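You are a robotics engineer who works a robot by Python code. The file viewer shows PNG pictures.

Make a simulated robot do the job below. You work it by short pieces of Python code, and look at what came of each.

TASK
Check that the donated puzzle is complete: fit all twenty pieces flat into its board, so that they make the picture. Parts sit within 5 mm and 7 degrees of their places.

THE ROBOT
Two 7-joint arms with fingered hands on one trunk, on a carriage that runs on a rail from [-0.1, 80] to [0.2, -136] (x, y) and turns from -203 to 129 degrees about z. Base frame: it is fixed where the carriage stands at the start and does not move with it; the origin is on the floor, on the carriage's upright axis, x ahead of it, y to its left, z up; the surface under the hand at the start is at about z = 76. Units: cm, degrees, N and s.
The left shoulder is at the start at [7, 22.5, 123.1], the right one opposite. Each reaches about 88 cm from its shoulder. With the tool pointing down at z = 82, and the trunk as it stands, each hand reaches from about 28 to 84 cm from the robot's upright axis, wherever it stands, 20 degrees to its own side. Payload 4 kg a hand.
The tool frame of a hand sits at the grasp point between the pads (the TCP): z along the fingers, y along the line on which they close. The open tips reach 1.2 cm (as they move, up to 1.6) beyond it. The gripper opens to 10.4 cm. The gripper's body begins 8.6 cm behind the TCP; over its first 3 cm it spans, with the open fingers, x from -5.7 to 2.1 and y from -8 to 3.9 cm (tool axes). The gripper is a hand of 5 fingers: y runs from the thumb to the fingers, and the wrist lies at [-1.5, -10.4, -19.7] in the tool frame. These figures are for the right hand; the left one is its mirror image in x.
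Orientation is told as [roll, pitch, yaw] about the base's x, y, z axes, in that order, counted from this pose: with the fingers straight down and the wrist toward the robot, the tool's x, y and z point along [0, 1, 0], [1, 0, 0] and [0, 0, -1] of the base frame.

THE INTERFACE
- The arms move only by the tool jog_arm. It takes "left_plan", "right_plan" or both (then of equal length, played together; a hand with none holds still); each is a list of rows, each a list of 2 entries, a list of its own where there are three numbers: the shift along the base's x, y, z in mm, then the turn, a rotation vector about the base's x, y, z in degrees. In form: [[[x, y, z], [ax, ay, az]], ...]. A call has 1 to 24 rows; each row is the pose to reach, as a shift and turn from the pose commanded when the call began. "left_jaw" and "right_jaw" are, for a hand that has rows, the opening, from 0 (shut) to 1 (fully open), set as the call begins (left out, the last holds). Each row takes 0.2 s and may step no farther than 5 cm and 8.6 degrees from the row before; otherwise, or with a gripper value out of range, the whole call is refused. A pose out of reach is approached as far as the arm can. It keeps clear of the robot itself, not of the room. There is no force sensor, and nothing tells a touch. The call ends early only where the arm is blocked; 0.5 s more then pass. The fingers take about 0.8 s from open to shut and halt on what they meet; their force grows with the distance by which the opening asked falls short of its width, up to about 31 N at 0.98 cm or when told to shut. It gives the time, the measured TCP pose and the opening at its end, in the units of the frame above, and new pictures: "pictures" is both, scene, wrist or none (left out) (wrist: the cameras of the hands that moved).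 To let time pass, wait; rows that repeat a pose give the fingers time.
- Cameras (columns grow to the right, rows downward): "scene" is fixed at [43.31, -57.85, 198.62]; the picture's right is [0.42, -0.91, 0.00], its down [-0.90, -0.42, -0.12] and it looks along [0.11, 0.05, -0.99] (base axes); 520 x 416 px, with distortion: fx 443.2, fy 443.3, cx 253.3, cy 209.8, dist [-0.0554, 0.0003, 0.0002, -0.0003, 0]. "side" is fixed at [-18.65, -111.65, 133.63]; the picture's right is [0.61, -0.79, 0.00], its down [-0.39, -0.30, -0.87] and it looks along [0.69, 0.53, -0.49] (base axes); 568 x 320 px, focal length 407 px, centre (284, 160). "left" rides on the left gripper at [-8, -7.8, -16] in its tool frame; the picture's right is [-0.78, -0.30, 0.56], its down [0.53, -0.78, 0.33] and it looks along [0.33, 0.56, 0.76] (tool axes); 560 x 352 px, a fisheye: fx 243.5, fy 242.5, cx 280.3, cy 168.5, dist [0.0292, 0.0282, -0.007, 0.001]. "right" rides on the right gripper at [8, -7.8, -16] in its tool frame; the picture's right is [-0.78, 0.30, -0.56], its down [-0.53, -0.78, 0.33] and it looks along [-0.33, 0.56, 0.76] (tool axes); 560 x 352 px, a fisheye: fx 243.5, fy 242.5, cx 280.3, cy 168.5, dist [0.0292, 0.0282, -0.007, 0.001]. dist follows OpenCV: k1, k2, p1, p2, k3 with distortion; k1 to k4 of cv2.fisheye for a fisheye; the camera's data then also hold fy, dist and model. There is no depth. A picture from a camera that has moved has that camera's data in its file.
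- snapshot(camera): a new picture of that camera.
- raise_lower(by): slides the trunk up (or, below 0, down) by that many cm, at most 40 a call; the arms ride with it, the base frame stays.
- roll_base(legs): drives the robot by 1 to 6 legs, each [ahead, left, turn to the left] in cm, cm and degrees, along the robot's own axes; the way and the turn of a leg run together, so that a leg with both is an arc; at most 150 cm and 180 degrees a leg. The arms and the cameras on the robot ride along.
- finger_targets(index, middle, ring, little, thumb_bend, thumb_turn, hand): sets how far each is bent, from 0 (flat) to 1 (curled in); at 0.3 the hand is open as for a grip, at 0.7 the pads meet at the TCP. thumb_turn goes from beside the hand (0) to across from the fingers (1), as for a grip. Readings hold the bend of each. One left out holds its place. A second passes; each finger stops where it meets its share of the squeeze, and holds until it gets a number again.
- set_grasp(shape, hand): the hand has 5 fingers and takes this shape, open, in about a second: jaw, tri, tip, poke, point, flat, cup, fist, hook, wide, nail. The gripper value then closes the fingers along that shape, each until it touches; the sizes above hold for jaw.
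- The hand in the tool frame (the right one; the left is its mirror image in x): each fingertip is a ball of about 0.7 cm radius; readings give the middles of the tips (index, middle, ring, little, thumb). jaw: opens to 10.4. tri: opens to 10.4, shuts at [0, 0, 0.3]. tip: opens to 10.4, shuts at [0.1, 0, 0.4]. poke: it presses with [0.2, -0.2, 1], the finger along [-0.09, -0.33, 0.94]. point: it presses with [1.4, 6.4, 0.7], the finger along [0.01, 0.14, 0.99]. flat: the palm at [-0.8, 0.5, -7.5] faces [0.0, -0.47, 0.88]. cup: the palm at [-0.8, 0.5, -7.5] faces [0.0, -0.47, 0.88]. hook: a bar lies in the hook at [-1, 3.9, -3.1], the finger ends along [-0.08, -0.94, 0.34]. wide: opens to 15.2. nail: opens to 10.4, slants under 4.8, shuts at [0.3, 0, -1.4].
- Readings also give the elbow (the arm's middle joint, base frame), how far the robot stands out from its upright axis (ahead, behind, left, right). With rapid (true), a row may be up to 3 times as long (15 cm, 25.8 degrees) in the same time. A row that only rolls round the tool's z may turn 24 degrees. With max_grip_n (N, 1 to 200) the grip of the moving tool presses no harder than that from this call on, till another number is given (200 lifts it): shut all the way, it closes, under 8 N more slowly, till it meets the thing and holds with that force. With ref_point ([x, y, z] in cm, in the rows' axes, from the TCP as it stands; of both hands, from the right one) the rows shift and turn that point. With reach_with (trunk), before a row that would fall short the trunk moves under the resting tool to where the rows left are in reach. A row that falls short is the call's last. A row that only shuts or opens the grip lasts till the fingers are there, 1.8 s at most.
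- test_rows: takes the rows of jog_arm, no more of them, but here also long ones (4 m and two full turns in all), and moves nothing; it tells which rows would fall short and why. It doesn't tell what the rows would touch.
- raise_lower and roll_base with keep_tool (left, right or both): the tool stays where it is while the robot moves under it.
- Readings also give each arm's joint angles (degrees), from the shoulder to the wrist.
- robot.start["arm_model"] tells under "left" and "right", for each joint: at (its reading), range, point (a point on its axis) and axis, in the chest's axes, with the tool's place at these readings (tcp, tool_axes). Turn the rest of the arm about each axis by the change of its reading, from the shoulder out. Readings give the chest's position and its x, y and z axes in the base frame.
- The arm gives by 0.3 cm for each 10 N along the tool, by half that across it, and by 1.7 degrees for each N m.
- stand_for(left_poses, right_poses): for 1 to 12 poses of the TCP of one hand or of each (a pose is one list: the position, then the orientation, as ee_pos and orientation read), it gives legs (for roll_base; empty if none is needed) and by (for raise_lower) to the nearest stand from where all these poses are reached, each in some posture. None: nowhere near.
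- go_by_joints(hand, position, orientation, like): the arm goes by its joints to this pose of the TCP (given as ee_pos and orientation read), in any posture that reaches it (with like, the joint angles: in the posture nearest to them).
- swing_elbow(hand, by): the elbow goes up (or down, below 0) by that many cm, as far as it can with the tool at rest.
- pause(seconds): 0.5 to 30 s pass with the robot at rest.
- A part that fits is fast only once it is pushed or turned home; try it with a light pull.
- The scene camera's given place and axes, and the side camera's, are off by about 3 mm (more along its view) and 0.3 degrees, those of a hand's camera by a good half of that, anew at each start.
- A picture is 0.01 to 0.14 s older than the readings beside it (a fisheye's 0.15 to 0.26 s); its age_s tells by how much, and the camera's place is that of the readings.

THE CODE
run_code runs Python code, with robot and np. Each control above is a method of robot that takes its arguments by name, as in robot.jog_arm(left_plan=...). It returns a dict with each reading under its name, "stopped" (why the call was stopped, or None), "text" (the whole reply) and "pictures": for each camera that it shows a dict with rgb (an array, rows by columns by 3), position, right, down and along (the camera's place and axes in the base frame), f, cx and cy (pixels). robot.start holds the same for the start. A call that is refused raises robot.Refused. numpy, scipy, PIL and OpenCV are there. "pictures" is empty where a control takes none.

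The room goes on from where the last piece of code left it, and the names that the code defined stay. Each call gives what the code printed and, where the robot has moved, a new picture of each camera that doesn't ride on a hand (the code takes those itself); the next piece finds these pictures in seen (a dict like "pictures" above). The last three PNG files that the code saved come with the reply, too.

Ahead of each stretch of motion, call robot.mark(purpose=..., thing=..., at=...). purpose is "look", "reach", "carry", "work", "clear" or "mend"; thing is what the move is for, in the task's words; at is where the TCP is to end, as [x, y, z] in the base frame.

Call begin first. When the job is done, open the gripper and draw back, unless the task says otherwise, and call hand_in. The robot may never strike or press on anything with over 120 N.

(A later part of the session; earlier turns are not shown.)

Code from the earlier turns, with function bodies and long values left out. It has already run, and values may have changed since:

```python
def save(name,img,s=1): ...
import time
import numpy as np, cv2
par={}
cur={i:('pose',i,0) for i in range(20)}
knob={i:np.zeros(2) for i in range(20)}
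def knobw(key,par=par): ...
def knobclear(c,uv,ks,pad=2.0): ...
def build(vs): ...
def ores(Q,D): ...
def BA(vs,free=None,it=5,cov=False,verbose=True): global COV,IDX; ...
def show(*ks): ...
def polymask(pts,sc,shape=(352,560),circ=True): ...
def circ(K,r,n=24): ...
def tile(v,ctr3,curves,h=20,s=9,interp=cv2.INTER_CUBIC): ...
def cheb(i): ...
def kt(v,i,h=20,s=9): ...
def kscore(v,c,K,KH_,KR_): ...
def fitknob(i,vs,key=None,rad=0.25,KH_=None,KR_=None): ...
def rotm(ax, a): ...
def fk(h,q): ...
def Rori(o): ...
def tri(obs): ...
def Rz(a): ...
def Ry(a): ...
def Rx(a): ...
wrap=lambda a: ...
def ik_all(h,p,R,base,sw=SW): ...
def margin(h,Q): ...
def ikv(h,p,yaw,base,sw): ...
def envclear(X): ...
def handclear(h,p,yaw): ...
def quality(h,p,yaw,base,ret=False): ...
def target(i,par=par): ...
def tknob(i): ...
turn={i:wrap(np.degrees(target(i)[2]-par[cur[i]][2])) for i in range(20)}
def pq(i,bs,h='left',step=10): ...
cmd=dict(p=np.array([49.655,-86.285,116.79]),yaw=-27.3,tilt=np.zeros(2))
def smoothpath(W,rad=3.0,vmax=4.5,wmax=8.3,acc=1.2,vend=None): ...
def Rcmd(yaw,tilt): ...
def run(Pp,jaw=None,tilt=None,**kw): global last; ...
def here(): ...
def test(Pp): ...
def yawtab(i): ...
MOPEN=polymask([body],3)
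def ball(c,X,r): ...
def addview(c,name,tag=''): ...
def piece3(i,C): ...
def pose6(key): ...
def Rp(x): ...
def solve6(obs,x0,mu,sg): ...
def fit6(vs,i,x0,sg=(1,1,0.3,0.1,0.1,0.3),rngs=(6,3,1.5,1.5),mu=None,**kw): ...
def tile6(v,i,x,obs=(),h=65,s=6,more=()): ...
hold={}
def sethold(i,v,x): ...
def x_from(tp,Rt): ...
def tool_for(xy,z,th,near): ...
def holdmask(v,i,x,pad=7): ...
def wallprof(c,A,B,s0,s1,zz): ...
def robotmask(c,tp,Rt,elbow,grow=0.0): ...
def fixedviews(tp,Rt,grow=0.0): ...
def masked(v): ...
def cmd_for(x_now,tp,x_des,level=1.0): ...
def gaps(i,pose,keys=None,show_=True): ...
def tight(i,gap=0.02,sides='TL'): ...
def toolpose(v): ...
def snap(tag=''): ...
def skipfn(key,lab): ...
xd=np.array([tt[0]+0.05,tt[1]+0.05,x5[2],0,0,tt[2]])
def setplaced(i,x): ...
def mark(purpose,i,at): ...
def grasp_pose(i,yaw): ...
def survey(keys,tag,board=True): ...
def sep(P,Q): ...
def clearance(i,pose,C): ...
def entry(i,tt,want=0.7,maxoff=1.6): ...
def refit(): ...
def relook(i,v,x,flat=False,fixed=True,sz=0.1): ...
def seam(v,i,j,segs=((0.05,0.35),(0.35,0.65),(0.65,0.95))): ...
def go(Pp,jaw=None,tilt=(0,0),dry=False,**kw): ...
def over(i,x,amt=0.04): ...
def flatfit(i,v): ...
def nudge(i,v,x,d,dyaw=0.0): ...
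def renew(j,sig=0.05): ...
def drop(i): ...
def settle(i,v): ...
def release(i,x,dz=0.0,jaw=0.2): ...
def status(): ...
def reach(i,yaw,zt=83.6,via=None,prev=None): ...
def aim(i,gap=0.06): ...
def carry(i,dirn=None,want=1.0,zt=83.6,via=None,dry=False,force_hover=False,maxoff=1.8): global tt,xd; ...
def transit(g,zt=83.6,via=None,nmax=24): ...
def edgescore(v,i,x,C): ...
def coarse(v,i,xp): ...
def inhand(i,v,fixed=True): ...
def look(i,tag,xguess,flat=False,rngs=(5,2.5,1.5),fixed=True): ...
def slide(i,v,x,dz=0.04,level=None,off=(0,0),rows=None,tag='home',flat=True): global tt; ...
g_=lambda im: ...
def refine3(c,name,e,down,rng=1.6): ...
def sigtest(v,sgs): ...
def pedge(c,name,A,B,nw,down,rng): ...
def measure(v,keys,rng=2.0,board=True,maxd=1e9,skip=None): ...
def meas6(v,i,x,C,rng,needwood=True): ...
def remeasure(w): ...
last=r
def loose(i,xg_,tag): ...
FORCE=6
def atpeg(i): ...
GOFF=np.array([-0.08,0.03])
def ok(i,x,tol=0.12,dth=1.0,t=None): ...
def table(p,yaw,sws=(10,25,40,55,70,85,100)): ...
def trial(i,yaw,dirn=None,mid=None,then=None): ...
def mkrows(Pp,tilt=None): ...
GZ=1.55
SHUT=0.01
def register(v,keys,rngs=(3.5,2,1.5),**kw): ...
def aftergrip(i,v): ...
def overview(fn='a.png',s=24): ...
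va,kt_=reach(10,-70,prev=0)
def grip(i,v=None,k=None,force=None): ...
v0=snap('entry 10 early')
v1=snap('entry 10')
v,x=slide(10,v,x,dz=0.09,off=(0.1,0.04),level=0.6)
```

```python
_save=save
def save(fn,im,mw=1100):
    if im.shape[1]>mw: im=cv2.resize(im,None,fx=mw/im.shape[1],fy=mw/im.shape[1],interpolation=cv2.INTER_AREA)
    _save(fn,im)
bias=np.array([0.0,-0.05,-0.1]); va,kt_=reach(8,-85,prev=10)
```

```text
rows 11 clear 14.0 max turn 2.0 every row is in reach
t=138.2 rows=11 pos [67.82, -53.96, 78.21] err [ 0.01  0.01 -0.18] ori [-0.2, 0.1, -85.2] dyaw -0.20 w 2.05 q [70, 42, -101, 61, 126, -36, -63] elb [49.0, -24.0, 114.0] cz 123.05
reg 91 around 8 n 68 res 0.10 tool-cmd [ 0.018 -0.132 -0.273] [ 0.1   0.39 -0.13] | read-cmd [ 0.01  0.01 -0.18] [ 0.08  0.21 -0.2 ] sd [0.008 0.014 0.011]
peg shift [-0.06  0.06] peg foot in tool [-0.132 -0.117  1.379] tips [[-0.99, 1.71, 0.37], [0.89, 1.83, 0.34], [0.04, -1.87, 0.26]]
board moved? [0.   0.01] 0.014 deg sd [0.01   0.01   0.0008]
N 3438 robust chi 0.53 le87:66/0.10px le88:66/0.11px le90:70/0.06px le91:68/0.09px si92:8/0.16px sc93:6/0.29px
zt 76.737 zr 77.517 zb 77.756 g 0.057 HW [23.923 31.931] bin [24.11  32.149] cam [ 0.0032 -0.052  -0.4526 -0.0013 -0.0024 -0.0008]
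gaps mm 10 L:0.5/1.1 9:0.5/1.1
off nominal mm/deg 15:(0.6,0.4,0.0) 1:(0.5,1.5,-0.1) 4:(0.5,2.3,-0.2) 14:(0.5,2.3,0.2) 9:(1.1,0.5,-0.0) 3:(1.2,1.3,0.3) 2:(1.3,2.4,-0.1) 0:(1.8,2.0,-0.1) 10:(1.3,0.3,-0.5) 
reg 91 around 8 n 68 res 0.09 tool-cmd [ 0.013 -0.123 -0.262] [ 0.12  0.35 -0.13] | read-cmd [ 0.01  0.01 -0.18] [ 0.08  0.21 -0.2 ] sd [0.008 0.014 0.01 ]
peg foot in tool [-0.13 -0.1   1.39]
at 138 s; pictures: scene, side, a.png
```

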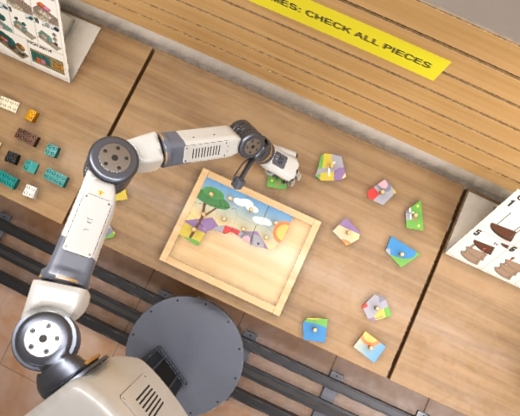

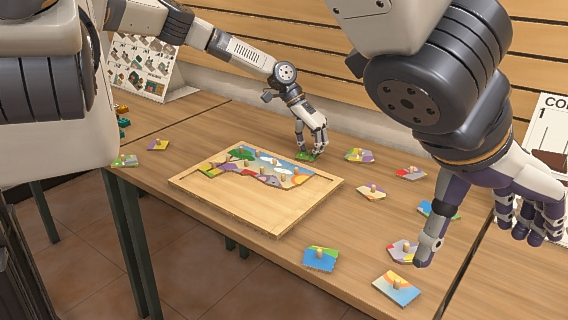

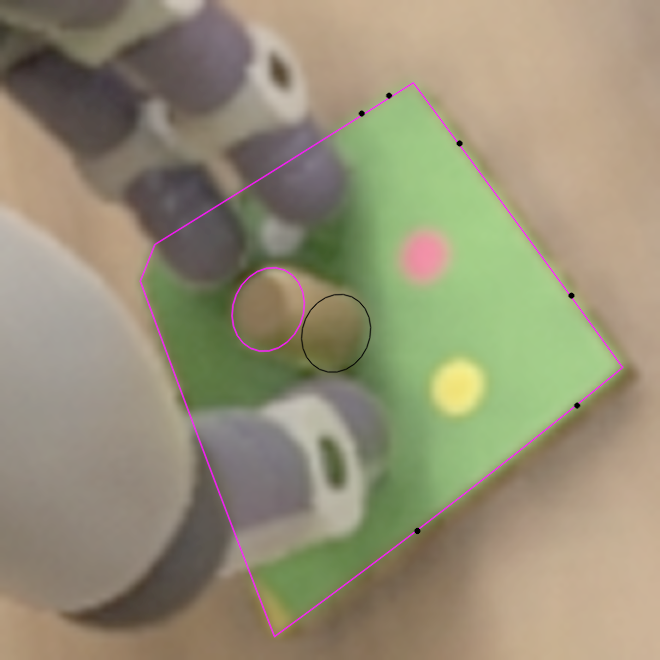

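```python
GZ=1.47; GOFF=np.array([-0.08,0.0])
def grip(i,v=None,k=None,force=None):
    if k is not None:
        e=k-np.r_[GOFF,GZ]
        if abs(e[0])>0.2 or abs(e[1])>0.3 or not -0.18<e[2]<0.145:
            d=v['Rt']@e; d[2]*=0.8; print('correct',d.round(2)); run(np.array([here()+[*(d*[1.1,1.1,1]),0]]))
    r=run(np.array([here()]),jaw=SHUT,max_grip_n=force or FORCE); print(np.array(r['left_fingertips'])[[0,1,4]].tolist(),r['left_bend'])
    return aftergrip(i,snap('grip %d'%i))
vg,xg=grip(8,va,kt_); assert (hold['p']+hold['R']@np.r_[knob[8],0])[2]<1.65
bias=np.array([0.0,0.05,-0.08]); carry(8,want=0.85,maxoff=2.0); print(np.array(last['left_fingertips'])[[0,1,4]].tolist()); v,x=look(8,'entry 8',xd)
```

```text
t=139.3 rows=1 pos [67.83, -53.93, 78.2] err [ 0.02  0.04 -0.19] ori [-0.2, 0.1, -85.2] dyaw -0.20 w 0.25 q [70, 42, -101, 61, 126, -36, -63] elb [49.0, -24.0, 114.0] cz 123.05
[[-0.86, 0.85, 0.42], [0.87, 0.85, 0.37], [-0.05, -0.98, 0.32]] [0.68, 0.7, 0.96, 0.98, 0.68, 1.0]
reg 94 grip 8 n 62 res 0.12 tool-cmd [ 0.007 -0.087 -0.207] [ 0.16  0.24 -0.13] | read-cmd [ 0.02  0.04 -0.19] [ 0.08  0.21 -0.2 ] sd [0.008 0.02  0.012]
fit6 8 n 6 rms 0.04 [ 67.596 -53.98   76.741] [-0.36 -0.08 15.  ] sd [0.01  0.01  0.019] [0.27 0.4  0.19]
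moved by [ 0.03 -0.13  0.  ] [-0.4 -0.1 -0.5]
peg foot in tool [-0.107  0.063  1.44 ]
aim 8 offset from nominal mm [1.5 0.5] -0.02 deg
gaps mm 8 B:2.4/2.4 L:0.6/0.6 10:1.2/0.7
entry offset [-0.09 -0.12] clearance 0.14
hover [  38.49  -38.92   80.53 -100.15]
rows 12 clear 14.0 max turn 2.1 every row is in reach
t=142.2 rows=12 pos [38.36, -38.91, 80.5] err [-0.13  0.01 -0.03] ori [-0.2, 0.0, -100.1] dyaw 0.05 w 0.13 q [71, 82, -121, 125, 86, -20, -44] elb [37.0, -4.0, 120.0] cz 123.38
[[-0.85, 0.76, 0.42], [0.89, 0.69, 0.45], [-0.08, -1.04, 0.25]]
reg 95 entry 8 n 60 res 0.09 tool-cmd [-0.009  0.005 -0.051] [0.13 0.2  0.13] | read-cmd [-0.13  0.01 -0.03] [0.04 0.2  0.05] sd [0.025 0.017 0.018]
pred [ 38.289 -38.785  79.036] [-0.45  0.02  0.11]
fit6 8 n 6 rms 0.07 [ 38.312 -38.83   79.026] [ 0.92 -0.28  1.2 ] sd [0.016 0.037 0.078] [0.62 1.17 0.43]
fit6 8 n 12 rms 0.12 [ 38.286 -38.781  79.144] [ 1.22 -1.21  1.43] sd [0.011 0.016 0.032] [0.39 0.71 0.3 ]
gaps mm 8 B:2.0/0.6 L:3.0/1.4 10:2.9/0.8
peg foot in tool [-0.11  0.06  1.33] lowest edge above floor 1.27
at 142 s; pictures: scene, side, b.png, a.png
```

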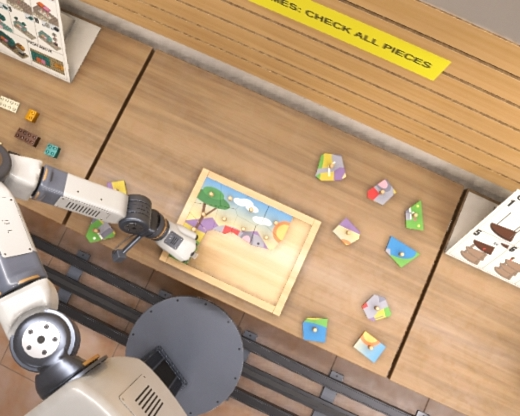

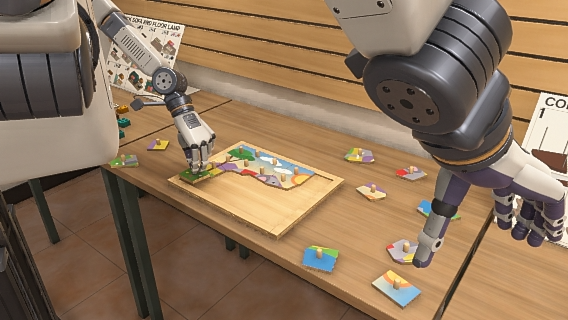

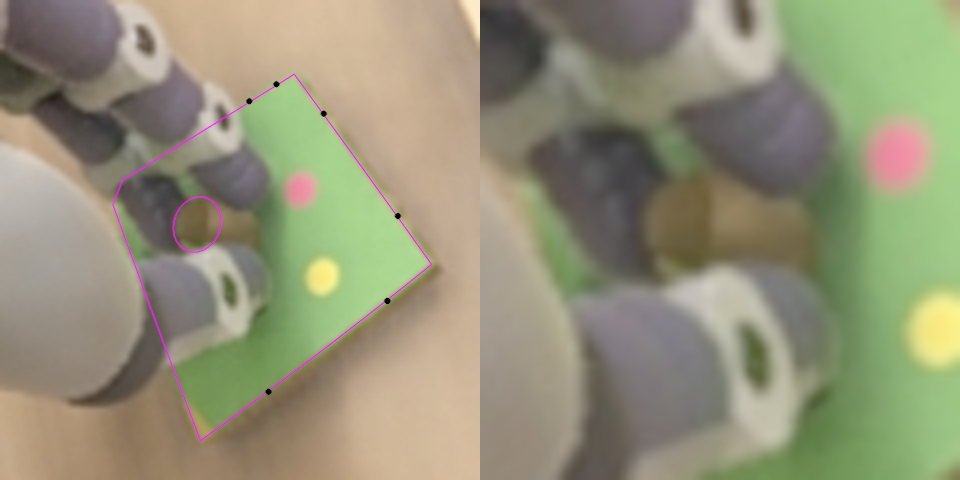

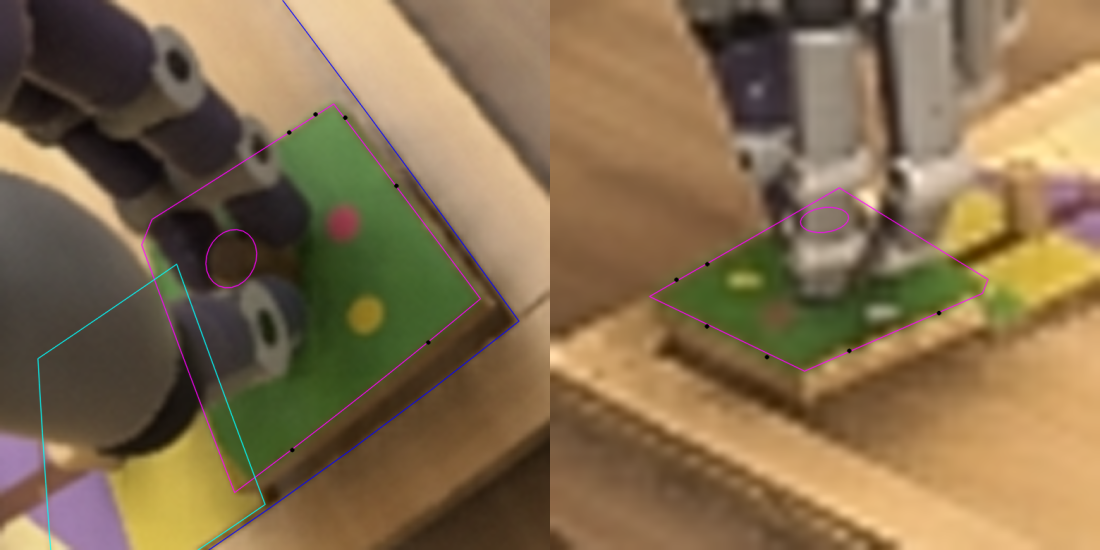

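```python
def lower(i,v,x,xy,fin=(0,0),dz=0.07,level=0.6,th=None):
    """from a hover: line up, go straight down into the recess, then a last small shift"""
    th=aim(i)[2] if th is None else th; zb=par['zb'][0]
    xd=np.array([*xy,zb+dz,0,0,th]); g,tl=cmd_for(x,v['tp'],xd,level=level); h0=here(); D=g[2]-h0[2]; print('step',(g-h0).round(2),'tilt',tl.round(1))
    P=[np.r_[g[:2],h0[2]+z,g[3]] for z in(-0.1,0.3*D,0.62*D,0.85*D,D)]; P[-1][:2]+=fin
    if np.linalg.norm((g-h0)[:2])<0.08 and abs(g[3]-h0[3])<1.5: P=P[1:]
    sethold(i,v,x); run(np.array(P),tilt=tl); print(np.array(last['left_fingertips'])[[0,1,4]].tolist())
    return look(i,'home %d'%i,xd+[*fin,0,0,0,0],flat=True)
x=np.array([38.298,-38.803,79.09,*np.radians([1.0,-0.6,1.3])])
v,x=lower(8,v,x,xd[:2],fin=(0.04,0.12)); print(ok(8,x))
```

```text
aim 8 offset from nominal mm [1.5 0.5] -0.02 deg
step [ 0.01  0.07 -1.26 -1.32] tilt [-0.6  0.4]
peg foot in tool [-0.092  0.077  1.389]
t=143.2 rows=4 pos [38.34, -38.7, 79.34] err [-0.21  0.03  0.08] ori [-0.3, -0.8, -101.5] dyaw -0.03 w 0.13 q [70, 81, -121, 122, 93, -19, -52] elb [38.0, -5.0, 120.0] cz 123.38
[[-0.93, 0.8, 0.58], [0.89, 0.69, 0.45], [-0.08, -1.04, 0.25]]
reg 96 home 8 n 58 res 0.11 tool-cmd [-0.054 -0.057 -0.04 ] [ 0.09  0.06 -0.05] | read-cmd [-0.21  0.03  0.08] [-0.14  0.07 -0.03] sd [0.028 0.02  0.026]
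pred [ 38.301 -38.685  77.837] [ 0.35 -0.38 -0.2 ]
fit6 8 n 6 rms 0.06 [ 38.271 -38.686  77.829] [ 0.53 -0.5  -0.09] sd [0.016 0.02  0.035] [0.44 0.59 0.34]
gaps mm 8 B:1.1/1.2 L:1.2/1.3 10:2.3/1.8
aim 8 offset from nominal mm [1.5 0.5] -0.02 deg
from aim mm [-1.2 -0.6] from nominal [ 0.2 -0.2] -0.06 deg height 0.07
False
at 143 s; pictures: scene, side, a.png
```

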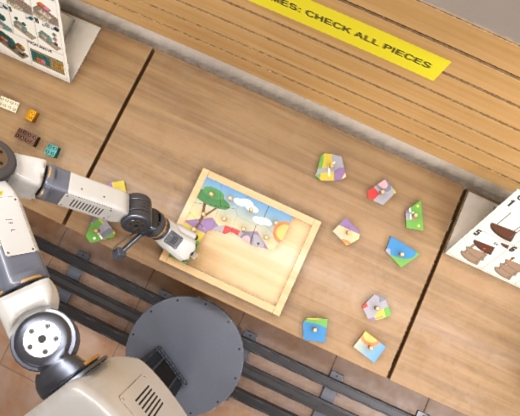

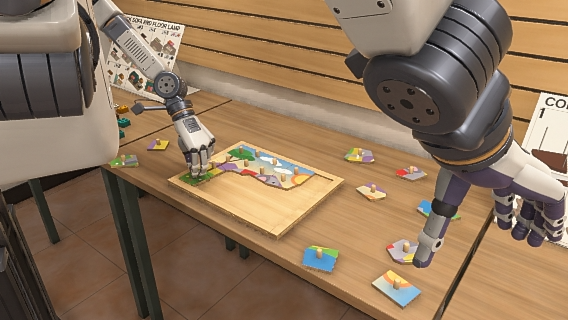

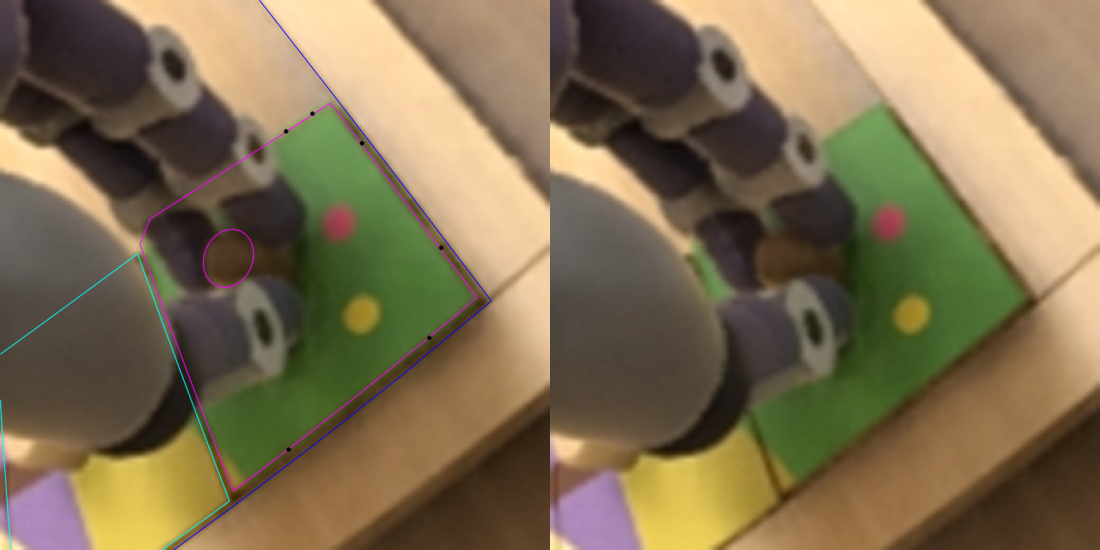

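```python
vr=release(8,x); status()
rest=[19,11,16,6,5,13,7,17,12,18]
def pq2(i,b,step=10):
    a=knobw(cur[i])+[0,0,1.4]; t=tknob(i)+[0,0,1.4]; ys=np.arange(-180,130,float(step)); Bn=np.repeat(np.array(b,float)[None],len(ys),0); out=[]
    qa=quality('left',np.tile(a,(len(ys),1)),ys,Bn)
    for tr in(turn[i],turn[i]-np.sign(turn[i])*360):
        if abs(tr)>215: continue
        q=np.minimum(qa,quality('left',np.tile(t,(len(ys),1)),ys+tr,Bn)); out.append((tr,q))
    return ys,out
for b in([-76,-27.3,123.1],[-70,-27.3,123.1],[-82,-27.3,123.1],[-88,-20,123.1]):
    print(b,[(i,)+max([(round(q.max()),int(ys[q.argmax()]),round(tr)) for tr,q in out]) for i in rest for ys,out in[pq2(i,b)]])
print({k:last[k] for k in last if k not in('text','pictures') and not k.startswith('left')})
```

```text
t=144.7 rows=1 pos [38.37, -38.69, 79.3] err [-0.18  0.04  0.04] ori [-0.2, -0.8, -101.5] dyaw -0.03 w 2.27 q [70, 81, -121, 122, 93, -19, -52] elb [38.0, -5.0, 120.0] cz 123.38
reg 97 released 8 n 58 res 0.06 tool-cmd [-0.058  0.024 -0.085] [ 0.04  0.06 -0.07] | read-cmd [-0.18  0.04  0.04] [-0.16 -0.03 -0.03] sd [0.028 0.02  0.027]
neighbours moved mm {10: [0.0, 0.1, 0.0]}
shift on release mm [-0.8  0.6] 0.07 deg
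gaps mm 8 B:0.4/0.4 L:0.6/0.6 10:3.2/2.7
off nominal mm/deg 15:(0.6,0.4,0.0) 1:(0.5,1.5,-0.1) 4:(0.5,2.3,-0.2) 14:(0.5,2.3,0.2) 9:(1.1,0.5,-0.0) 3:(1.2,1.3,0.3) 2:(1.3,2.4,-0.1) 0:(1.8,2.0,-0.1) 10:(1.3,0.5,-0.5) 8:(-0.6,0.5,-0.0) 
[-76, -27.3, 123.1] [(19, 40, -170, 103), (11, 32, -20, 200), (16, 25, 20, -138), (6, 33, -50, -67), (5, 22, 70, 66), (13, 36, 0, -123), (7, 23, 10, -118), (17, 17, -70, 27), (12, 31, 40, 187), (18, 30, -180, -17)]
[-70, -27.3, 123.1] [(19, 35, -160, 103), (11, 37, -10, 200), (16, 27, 10, -138), (6, 35, -30, -67), (5, 23, 60, 66), (13, 37, -10, -123), (7, 21, -30, -118), (17, 23, 110, 27), (12, 31, -40, 187), (18, 37, -170, -17)]
[-82, -27.3, 123.1] [(19, 44, -180, 103), (11, 30, 40, 200), (16, 24, 0, -138), (6, 32, 20, -67), (5, 17, 80, 66), (13, 35, 10, -123), (7, 21, 20, -118), (17, 17, -170, 27), (12, 27, 40, 187), (18, 26, -140, -17)]
[-88, -20, 123.1] [(19, 46, -160, 103), (11, 30, 50, 200), (16, 26, -150, -138), (6, 37, 30, -67), (5, 18, -10, 66), (13, 37, 30, -123), (7, 23, 10, -118), (17, 17, 50, 27), (12, 28, 50, 187), (18, 25, -130, -17)]
{'stopped': None, 'time_s': 144.7, 'right_ee_pos': [17.56, -107.04, 106.7], 'right_orientation': [0.0, 0.0, -27.4], 'right_gripper_width': 10.35, 'right_shape': 'jaw', 'right_bend': [0.3, 0.3, 0.3, 0.3, 0.3, 0.97], 'right_fingertips': [[0.67, 5.84, 0.3], [-1.11, 5.9, 0.43], [-2.83, 5.91, -0.08], [-4.31, 5.71, -1.91], [-0.11, -5.99, 0.2]], 'right_joint angles': [-5.8, 146.1, -33.0, 124.5, 27.2, 3.4, 107.0], 'right_elbow': [-9.27, -91.21, 150.62], 'trunk travel left (down, up)': [-72.5, 21.5], 'robot x, y, heading': [0.14, -47.69, -27.3], 'stands out': [61.9, 80.6, 139.1, 103.1], 'chest position': [0.09, -48.27, 123.38], 'chest axes': [[0.8874, -0.461, 0.0], [0.461, 0.8874, 0.0], [0.0, 0.0, 1.0]]}
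at 145 s; pictures: scene, side, b.png
```

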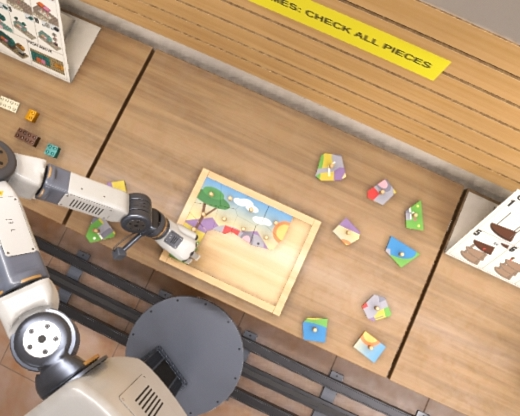

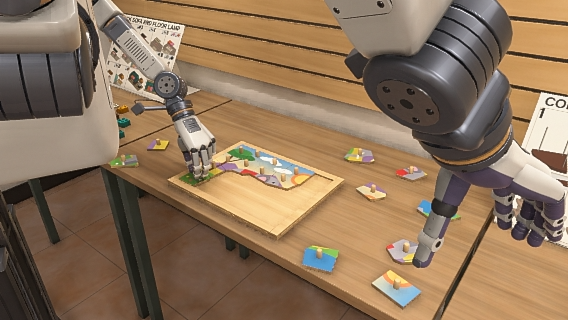

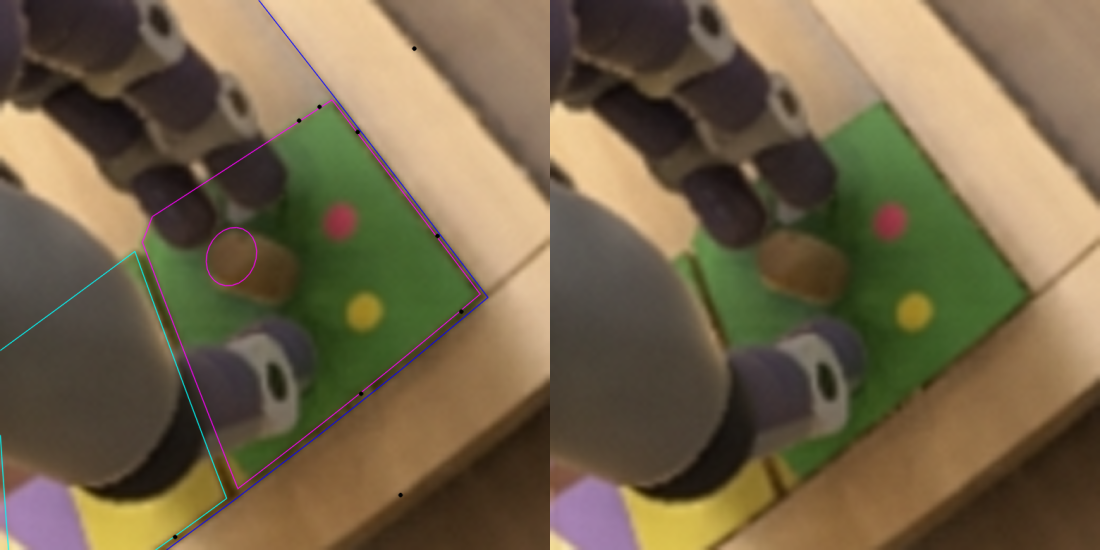

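```python
mark('clear',8,np.r_[cmd['p'][:2],84.0]); h0=here(); go(np.array([h0+[0,0,z,0] for z in(0.9,2.6,4.1,4.7)]),tilt=(0,0))
mark('reach',19,knobw(cur[19])+[0,0,GZ]); dy=-22.5; hh=np.radians(-27.3)
r=robot.roll_base(legs=[[float(dy*np.sin(hh)),float(dy*np.cos(hh)),0.0]]); last=r
print(r['stopped'],r['robot x, y, heading'],r['chest position'],r['chest axes'],r['left_ee_pos'],r['left_orientation'],r['right_ee_pos'],r['time_s'])
```

```text
rows 4 clear 40.4 max turn 0.0 every row is in reach
t=146.0 rows=4 pos [38.76, -38.73, 83.87] err [ 0.21  0.   -0.09] ori [-0.1, 0.0, -101.7] dyaw -0.23 w 2.25 q [74, 87, -117, 128, 91, -27, -48] elb [35.0, -3.0, 121.0] cz 123.38
None [0.17, -70.42, -27.4] [0.09, -70.09, 123.31] [[0.8881, -0.4596, 0.001], [0.4596, 0.8881, -0.0025], [0.0002, 0.0027, 1.0]] [38.62, -60.47, 83.61] [-0.1, -0.1, -101.6] [17.72, -129.0, 106.79] 147.8
at 148 s; pictures: scene, side
```

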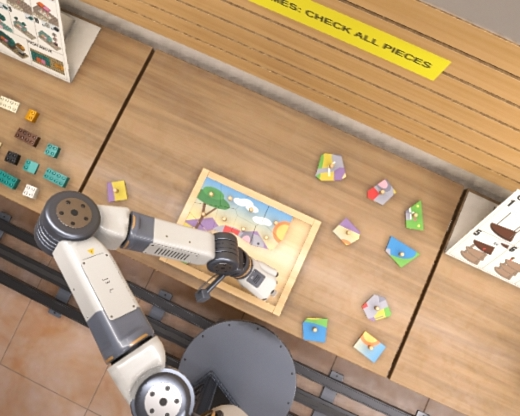

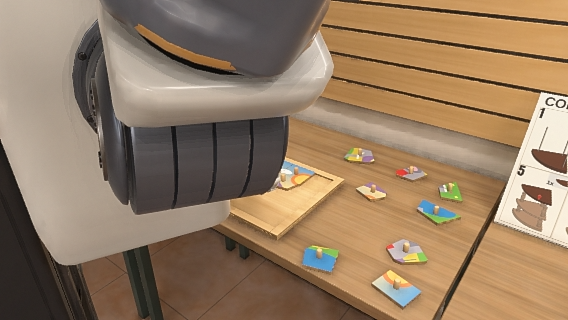

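```python
r=robot.snapshot(camera='left'); print({k:r[k] for k in('robot x, y, heading','chest position','chest axes','left_ee_pos','left_orientation','time_s') if k in r})
if 'left_ee_pos' in r: last=r
cmd['p']=np.array(last['left_ee_pos'])+[0,0,0.09]; cmd['yaw']=-101.6; cmd['tilt']=np.zeros(2)
v=snap('after roll'); v['mask']=MOPEN; register(v,list(cur.values()),rngs=(8,4,2,1.5),skip=skipfn)
BASE=np.array([-70.1,-27.4,123.1])
SIDEM=np.zeros((320,568),np.uint8); cv2.fillPoly(SIDEM,[np.array([(0,0),(338,0),(340,85),(318,112),(296,118),(290,195),(235,206),(235,232),(60,275),(60,320),(0,320)])],1)
_fixedviews=fixedviews
def fixedviews(tp,Rt,grow=0.0):
    out=_fixedviews(tp,Rt,grow); out[0]['mask']=(out[0]['mask'].astype(bool)|SIDEM.astype(bool)).astype(out[0]['mask'].dtype)*(out[0]['mask'].max() or 1); return out
for i in rest:
    ys,out=pq2(i,BASE)
    for tr,q in out: print(i,'turn',round(tr),' '.join('%d:%d'%(a,b) for a,b in zip(ys,q) if b>7))
```

```text
{}
reg 98 after roll n 54 res 0.07 tool-cmd [ 0.029 -0.323  0.029] [0.17 0.14 0.05] | read-cmd [ 0.    0.   -0.09] [-0.08  0.12 -0.  ] sd [0.022 0.016 0.015]
19 turn 103 -180:28 -170:31 -160:35 -150:33 -140:31 -130:30 -120:29 -110:28 -100:29 -90:30 -80:32 -70:27 -60:24 -50:19 -40:13 -30:11 30:10 40:10 100:8 110:8 120:10
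11 turn -160 -160:15 -150:11 -140:10 -90:8 -80:13 -70:18 -60:23 -50:26 -40:28 -30:32 -20:35 -10:37 0:34 10:33 20:33 30:33 40:29 50:26 60:23 70:20 80:15 90:12 100:8
11 turn 200 -160:15 -150:11 -140:10 -90:8 -80:13 -70:18 -60:23 -50:26 -40:28 -30:32 -20:35 -10:37 0:34 10:33 20:33 30:33 40:29 50:26 60:23 70:20 80:15 90:12 100:8
16 turn -138 -180:11 -170:13 -160:15 -150:10 -140:8 -90:12 -80:15 -70:15 -60:15 -50:17 -40:19 -30:19 -20:20 -10:21 0:25 10:27 20:24 30:22 40:19 50:14 60:11
6 turn -67 -70:12 -60:23 -50:30 -40:34 -30:35 -20:32 -10:29 0:26 10:23 20:21 30:18
5 turn 66 -80:11 -70:10 -60:11 -50:11 -40:13 -30:14 -20:10 -10:8 30:7 40:12 50:17 60:22 70:18
13 turn -123 -130:10 -120:15 -110:20 -100:22 -90:24 -80:24 -70:25 -60:26 -50:30 -40:29 -30:33 -20:31 -10:36 0:36 10:33 20:30 30:27 40:24 50:22 60:19 70:17 80:15 90:14 100:13 110:13 120:13
7 turn -118 -50:13 -40:19 -30:21 -20:21 -10:18 0:12
17 turn 27 -140:9 -130:10 -120:9 -110:11 -100:14 -90:13 -80:15 -70:12 -60:10 -50:8 -40:7 20:8 30:9 70:9 80:14 90:19 100:22 110:22 120:16
12 turn -173 -110:7 -100:13 -90:18 -80:21 -70:23 -60:25 -50:28 -40:31 -30:28 -20:26 -10:24 0:24 10:28 20:28 30:25 40:20 50:10
12 turn 187 -110:7 -100:13 -90:18 -80:21 -70:23 -60:25 -50:28 -40:31 -30:28 -20:26 -10:24 0:24 10:28 20:28 30:25 40:20 50:10
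18 turn -17 -180:35 -170:37 -160:34 -150:32 -140:31 -130:32 -120:29 -110:26 -100:24 -90:21 -80:19 -70:17 -60:15 -50:13 -40:11 -30:9 -20:8 -10:7 0:7 10:7 20:8 90:9 100:15 110:19 120:23
at 148 s; pictures: none, as the robot has not moved
```

```python
cmd['p']=np.array([38.57,-60.8,83.96]); cmd['yaw']=-101.57
trial(19,-100,then=(11,-10))
bias=np.array([0.0,-0.03,-0.12]); va,kt_=reach(19,-100,prev=8)
```

```text
19 -100 -> 3 None clear 21.2 every row is in reach
rows 12 clear 27.9 max turn 0.2 every row is in reach
t=150.6 rows=12 pos [36.32, -95.03, 78.3] err [ 0.25  0.21 -0.03] ori [-0.2, 0.2, -100.2] dyaw -0.20 w 2.25 q [64, 24, -102, 97, 54, -36, 13] elb [47.0, -56.0, 109.0] cz 123.23
reg 99 around 19 n 20 res 0.09 tool-cmd [ 0.235  0.23  -0.22 ] [ 0.55 -0.06 -0.03] | read-cmd [ 0.25  0.21 -0.03] [ 0.23  0.16 -0.2 ] sd [0.025 0.025 0.014]
peg shift [-0.09  0.03] peg foot in tool [-0.362  0.296  1.367] tips [[-0.87, 1.9, 0.45], [0.87, 1.81, 0.37], [0.02, -1.87, 0.26]]
board moved? [0.002 0.006] 0.030 deg sd [0.0131 0.0126 0.0009]
N 3646 robust chi 0.52 le95:60/0.09px le97:64/0.06px le98:54/0.07px le99:20/0.07px sc101:10/0.20px
zt 76.731 zr 77.511 zb 77.750 g 0.059 HW [23.933 31.94 ] bin [24.111 32.152] cam [ 0.004  -0.052  -0.4462 -0.0011 -0.0026 -0.0008]
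gaps mm 8 B:0.3/0.3 L:0.6/0.6 10:3.1/2.7
off nominal mm/deg 15:(0.6,0.3,0.0) 1:(0.5,1.5,-0.1) 4:(0.5,2.3,-0.2) 14:(0.5,2.4,0.2) 9:(1.0,0.5,-0.0) 3:(1.1,1.3,0.2) 2:(1.3,2.4,-0.1) 0:(1.8,2.1,-0.1) 10:(1.2,0.3,-0.4) 8:(-0.6,0.4,-0.0) 
reg 99 around 19 n 20 res 0.07 tool-cmd [ 0.237  0.224 -0.214] [ 0.53 -0.04 -0.03] | read-cmd [ 0.25  0.21 -0.03] [ 0.23  0.16 -0.2 ] sd [0.025 0.025 0.014]
peg foot in tool [-0.35  0.29  1.38]
at 151 s; pictures: scene, side, a.png
```

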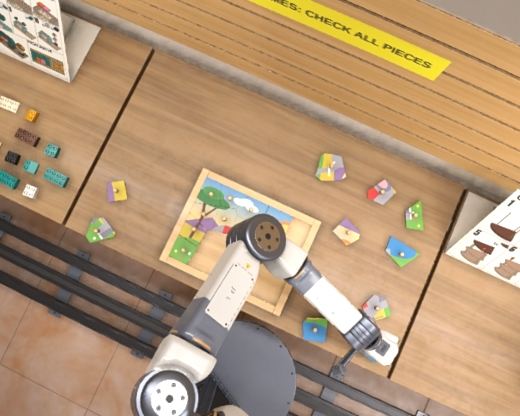

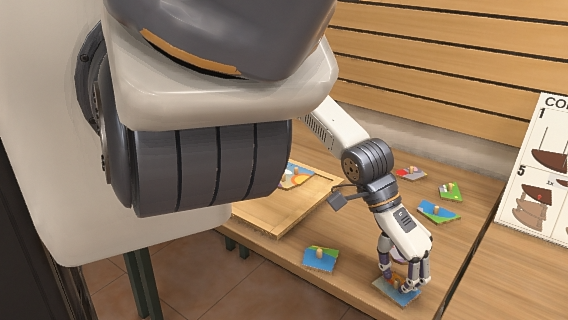

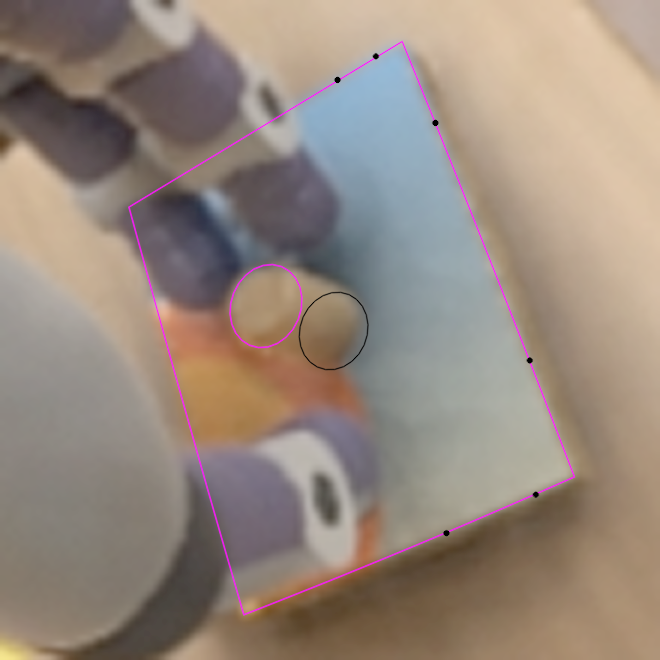

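```python
vg,xg=grip(19,va,kt_); assert (hold['p']+hold['R']@np.r_[knob[19],0])[2]<1.65
bias=np.array([0.05,0.12,-0.1]); carry(19,want=0.85,maxoff=1.0); print(np.array(last['left_fingertips'])[[0,1,4]].tolist()); v,x=look(19,'entry 19',xd)
```

```text
correct [-0.31 -0.24  0.07]
t=151.2 rows=1 pos [35.89, -95.38, 78.19] err [ 0.16  0.13 -0.21] ori [-0.1, 0.2, -100.2] dyaw -0.20 w 2.25 q [64, 23, -102, 98, 53, -36, 14] elb [47.0, -56.0, 109.0] cz 123.23
t=152.7 rows=1 pos [35.9, -95.36, 78.2] err [ 0.17  0.15 -0.2 ] ori [-0.1, 0.2, -100.2] dyaw -0.20 w 0.48 q [64, 23, -102, 98, 53, -36, 14] elb [47.0, -56.0, 109.0] cz 123.23
[[-0.89, 0.72, 0.41], [0.78, 0.78, 0.38], [-0.05, -1.21, 0.28]] [0.69, 0.69, 0.98, 0.99, 0.66, 1.0]
reg 102 grip 19 n 16 res 0.04 tool-cmd [ 0.214  0.101 -0.194] [0.43 0.04 0.02] | read-cmd [ 0.17  0.15 -0.2 ] [ 0.21  0.06 -0.2 ] sd [0.034 0.028 0.019]
fit6 19 n 8 rms 0.12 [ 36.036 -95.439  76.737] [   0.38   -0.16 -102.6 ] sd [0.009 0.011 0.018] [0.31 0.33 0.19]
moved by [ 0.02 -0.08  0.01] [ 0.4 -0.2  0.2]
peg foot in tool [-0.018 -0.076  1.467]
aim 19 offset from nominal mm [0.3 2.1] 0.01 deg
gaps mm 19 T:0.6/0.6 R:3.2/3.2 14:1.3/1.5
entry offset [-0.23 -0.1 ] clearance 0.22
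hover [ 55.4  -65.08  80.57   2.63]
rows 17 clear 27.6 max turn 8.2 every row is in reach
t=156.6 rows=17 pos [55.56, -64.9, 80.53] err [ 0.16  0.18 -0.04] ori [-0.1, -0.4, 2.5] dyaw -0.13 w 0.46 q [43, 61, -79, 117, 17, -76, 99] elb [41.0, -34.0, 110.0] cz 123.27
[[-0.78, 0.66, 0.45], [0.78, 0.78, 0.38], [-0.05, -1.21, 0.28]]
reg 103 entry 19 n 56 res 0.11 tool-cmd [ 0.222  0.081 -0.123] [-0.29 -0.11  0.07] | read-cmd [ 0.16  0.18 -0.04] [-0.08 -0.4  -0.13] sd [0.011 0.015 0.008]
pred [ 55.643 -64.904  78.977] [-0.08 -0.12  0.08]
fit6 19 n 6 rms 0.03 [ 55.585 -64.931  78.974] [-1.59  2.62 -0.48] sd [0.026 0.024 0.076] [1.01 0.56 0.23]
fit6 19 n 12 rms 0.20 [ 55.577 -64.946  78.998] [-2.03  2.66 -0.53] sd [0.016 0.016 0.052] [1.03 0.37 0.2 ]
gaps mm 19 T:1.6/2.1 R:1.0/1.6 14:2.8/3.7
peg foot in tool [-0.06 -0.14  1.44] lowest edge above floor 0.99
at 157 s; pictures: scene, side, b.png, a.png
```

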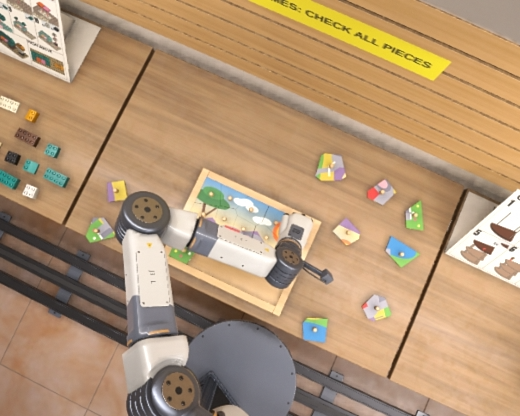

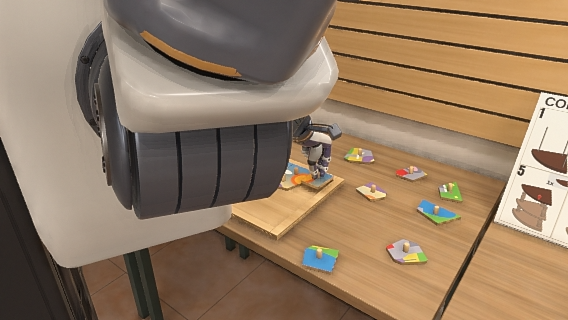

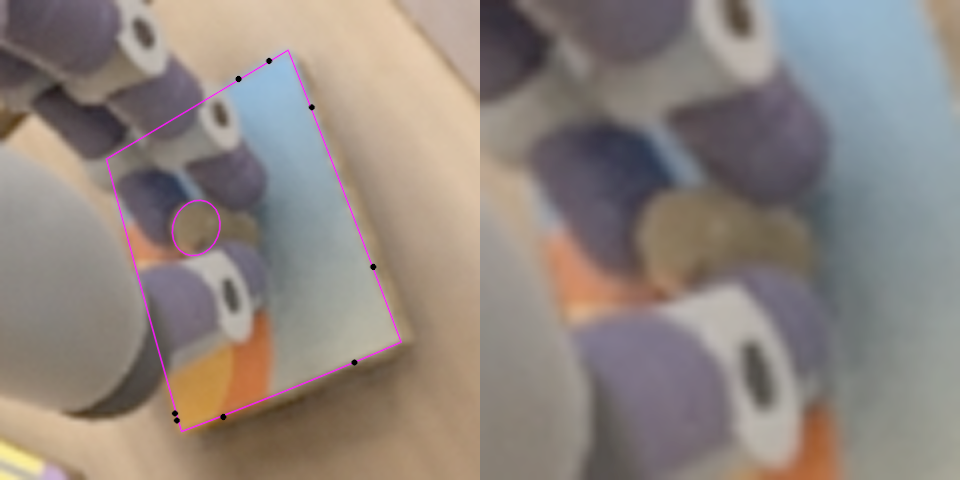

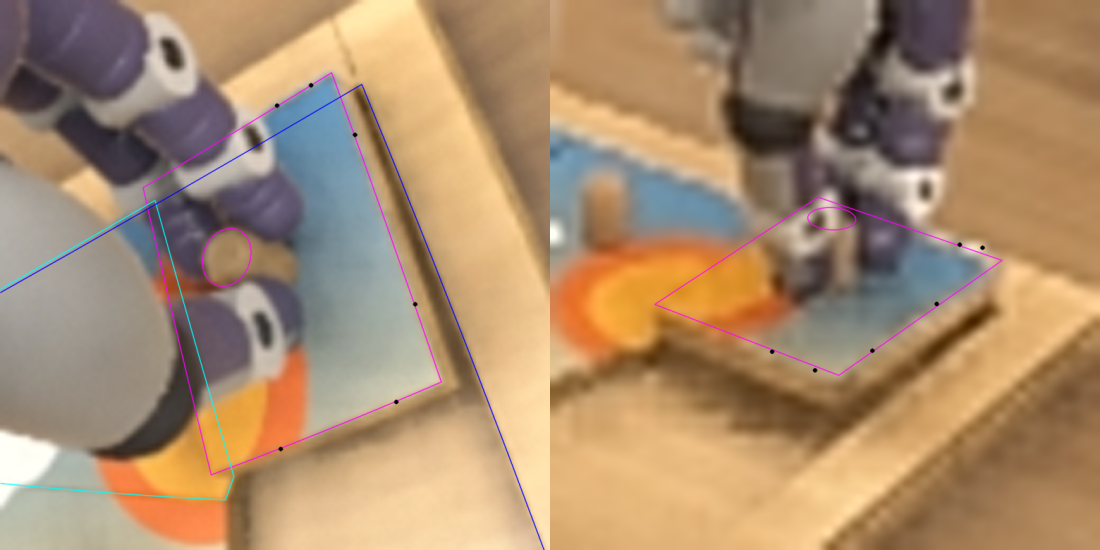

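```python
x=np.array([55.581,-64.938,78.985,*np.radians([-1.7,2.6,-0.5])])
v,x=lower(19,v,x,xd[:2]+[-0.03,0],fin=(0.3,0.08),level=0.8)
if ok(19,x): vr=release(19,x); status()
```

```text
aim 19 offset from nominal mm [0.3 2.1] 0.01 deg
step [-0.2   0.05 -1.17  0.51] tilt [ 1.4 -2.1]
peg foot in tool [-0.048 -0.14   1.45 ]
t=157.9 rows=5 pos [55.67, -64.91, 79.26] err [ 0.17  0.05 -0.14] ori [0.9, -1.9, 3.3] dyaw 0.16 w 0.45 q [42, 60, -80, 116, 14, -77, 101] elb [41.0, -34.0, 109.0] cz 123.27
[[-0.78, 0.66, 0.45], [0.78, 0.78, 0.38], [-0.05, -1.21, 0.28]]
reg 104 home 19 n 54 res 0.13 tool-cmd [-0.065 -0.026 -0.152] [-0.52  0.39  0.26] | read-cmd [ 0.17  0.05 -0.14] [-0.38  0.22  0.17] sd [0.01  0.014 0.008]
pred [ 55.437 -64.89   77.79 ] [-0.57  1.02  0.21]
fit6 19 n 6 rms 0.04 [ 55.441 -64.896  77.794] [-0.5   0.75  0.05] sd [0.014 0.02  0.035] [0.61 0.4  0.24]
gaps mm 19 T:3.2/3.2 R:1.8/1.8 14:2.7/2.8
aim 19 offset from nominal mm [0.3 2.1] 0.01 deg
from aim mm [-2.6 -1.3] from nominal [-2.3  0.8] 0.04 deg height 0.04
at 158 s; pictures: scene, side, a.png
```

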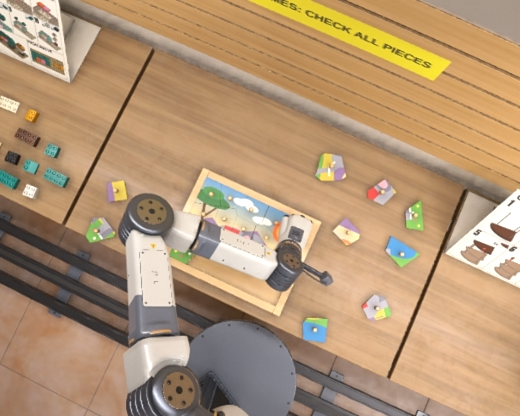

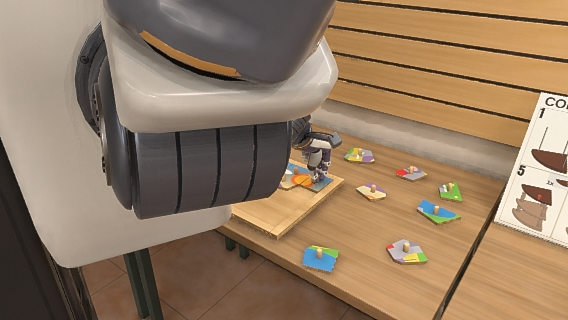

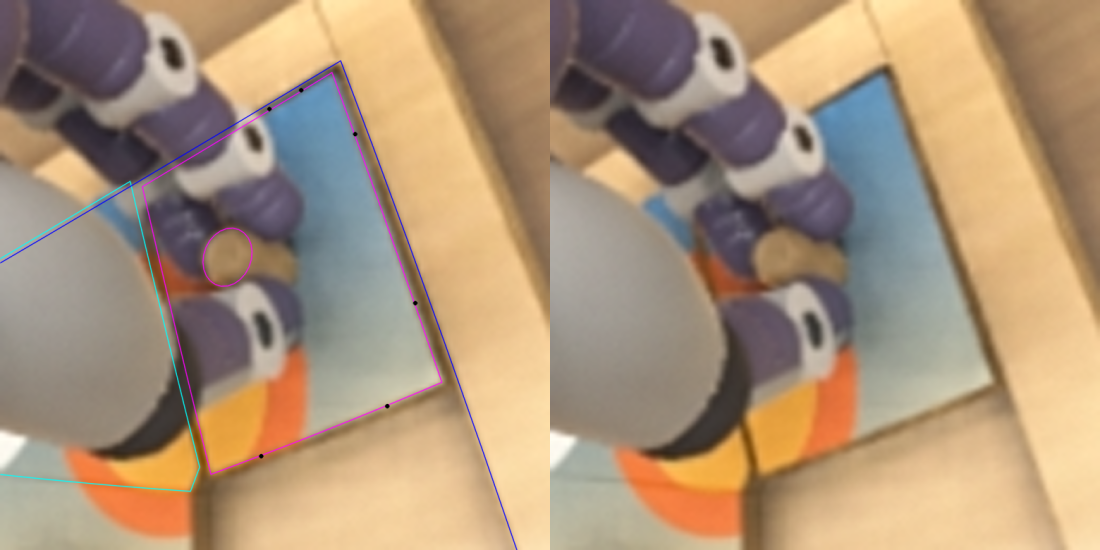

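```python
v,x=nudge(19,v,x,[0.32,0.04,0.03])
if ok(19,x,tol=0.17): vr=release(19,x); status()
```

```text
peg foot in tool [-0.054 -0.138  1.446]
t=158.8 rows=1 pos [55.79, -64.86, 79.32] err [-0.03  0.06 -0.11] ori [1.0, -2.2, 3.2] dyaw 0.06 w 0.41 q [42, 60, -80, 115, 14, -77, 101] elb [41.0, -34.0, 109.0] cz 123.27
reg 105 nudge 19 n 54 res 0.14 tool-cmd [-0.023  0.048 -0.215] [-0.53  0.37  0.14] | read-cmd [-0.03  0.06 -0.11] [-0.26 -0.08  0.07] sd [0.01  0.013 0.008]
pred [ 55.804 -64.783  77.762] [-0.52  0.73 -0.08]
fit6 19 n 6 rms 0.07 [ 55.738 -64.812  77.749] [-0.02  0.1  -0.02] sd [0.008 0.008 0.01 ] [0.22 0.2  0.16]
gaps mm 19 T:0.2/0.2 R:2.6/2.7 14:1.8/2.0
aim 19 offset from nominal mm [0.3 2.1] 0.01 deg
from aim mm [ 0.4 -0.5] from nominal [0.7 1.6] -0.03 deg height -0.00
t=160.1 rows=1 pos [55.83, -64.83, 79.22] err [ 0.01  0.09 -0.21] ori [1.1, -2.2, 3.2] dyaw 0.06 w 2.16 q [42, 60, -80, 115, 14, -77, 101] elb [41.0, -34.0, 109.0] cz 123.27
reg 106 released 19 n 54 res 0.13 tool-cmd [ 0.077  0.102 -0.212] [-0.31 -0.04  0.17] | read-cmd [ 0.01  0.09 -0.21] [-0.16 -0.07  0.08] sd [0.01  0.014 0.008]
neighbours moved mm {14: [0.0, 0.0, 0.0]}
shift on release mm [-0.1 -0.2] 0.32 deg
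gaps mm 19 T:0.5/0.2 R:2.6/2.3 14:2.2/2.0
off nominal mm/deg 15:(0.6,0.3,0.0) 1:(0.5,1.5,-0.1) 4:(0.5,2.3,-0.2) 14:(0.5,2.4,0.2) 9:(1.0,0.5,-0.0) 3:(1.1,1.3,0.2) 2:(1.3,2.4,-0.1) 0:(1.8,2.1,-0.1) 10:(1.2,0.3,-0.4) 8:(-0.6,0.4,-0.0) 19:(0.6,1.4,0.3)
at 160 s; pictures: scene, side, a.png, b.png
```

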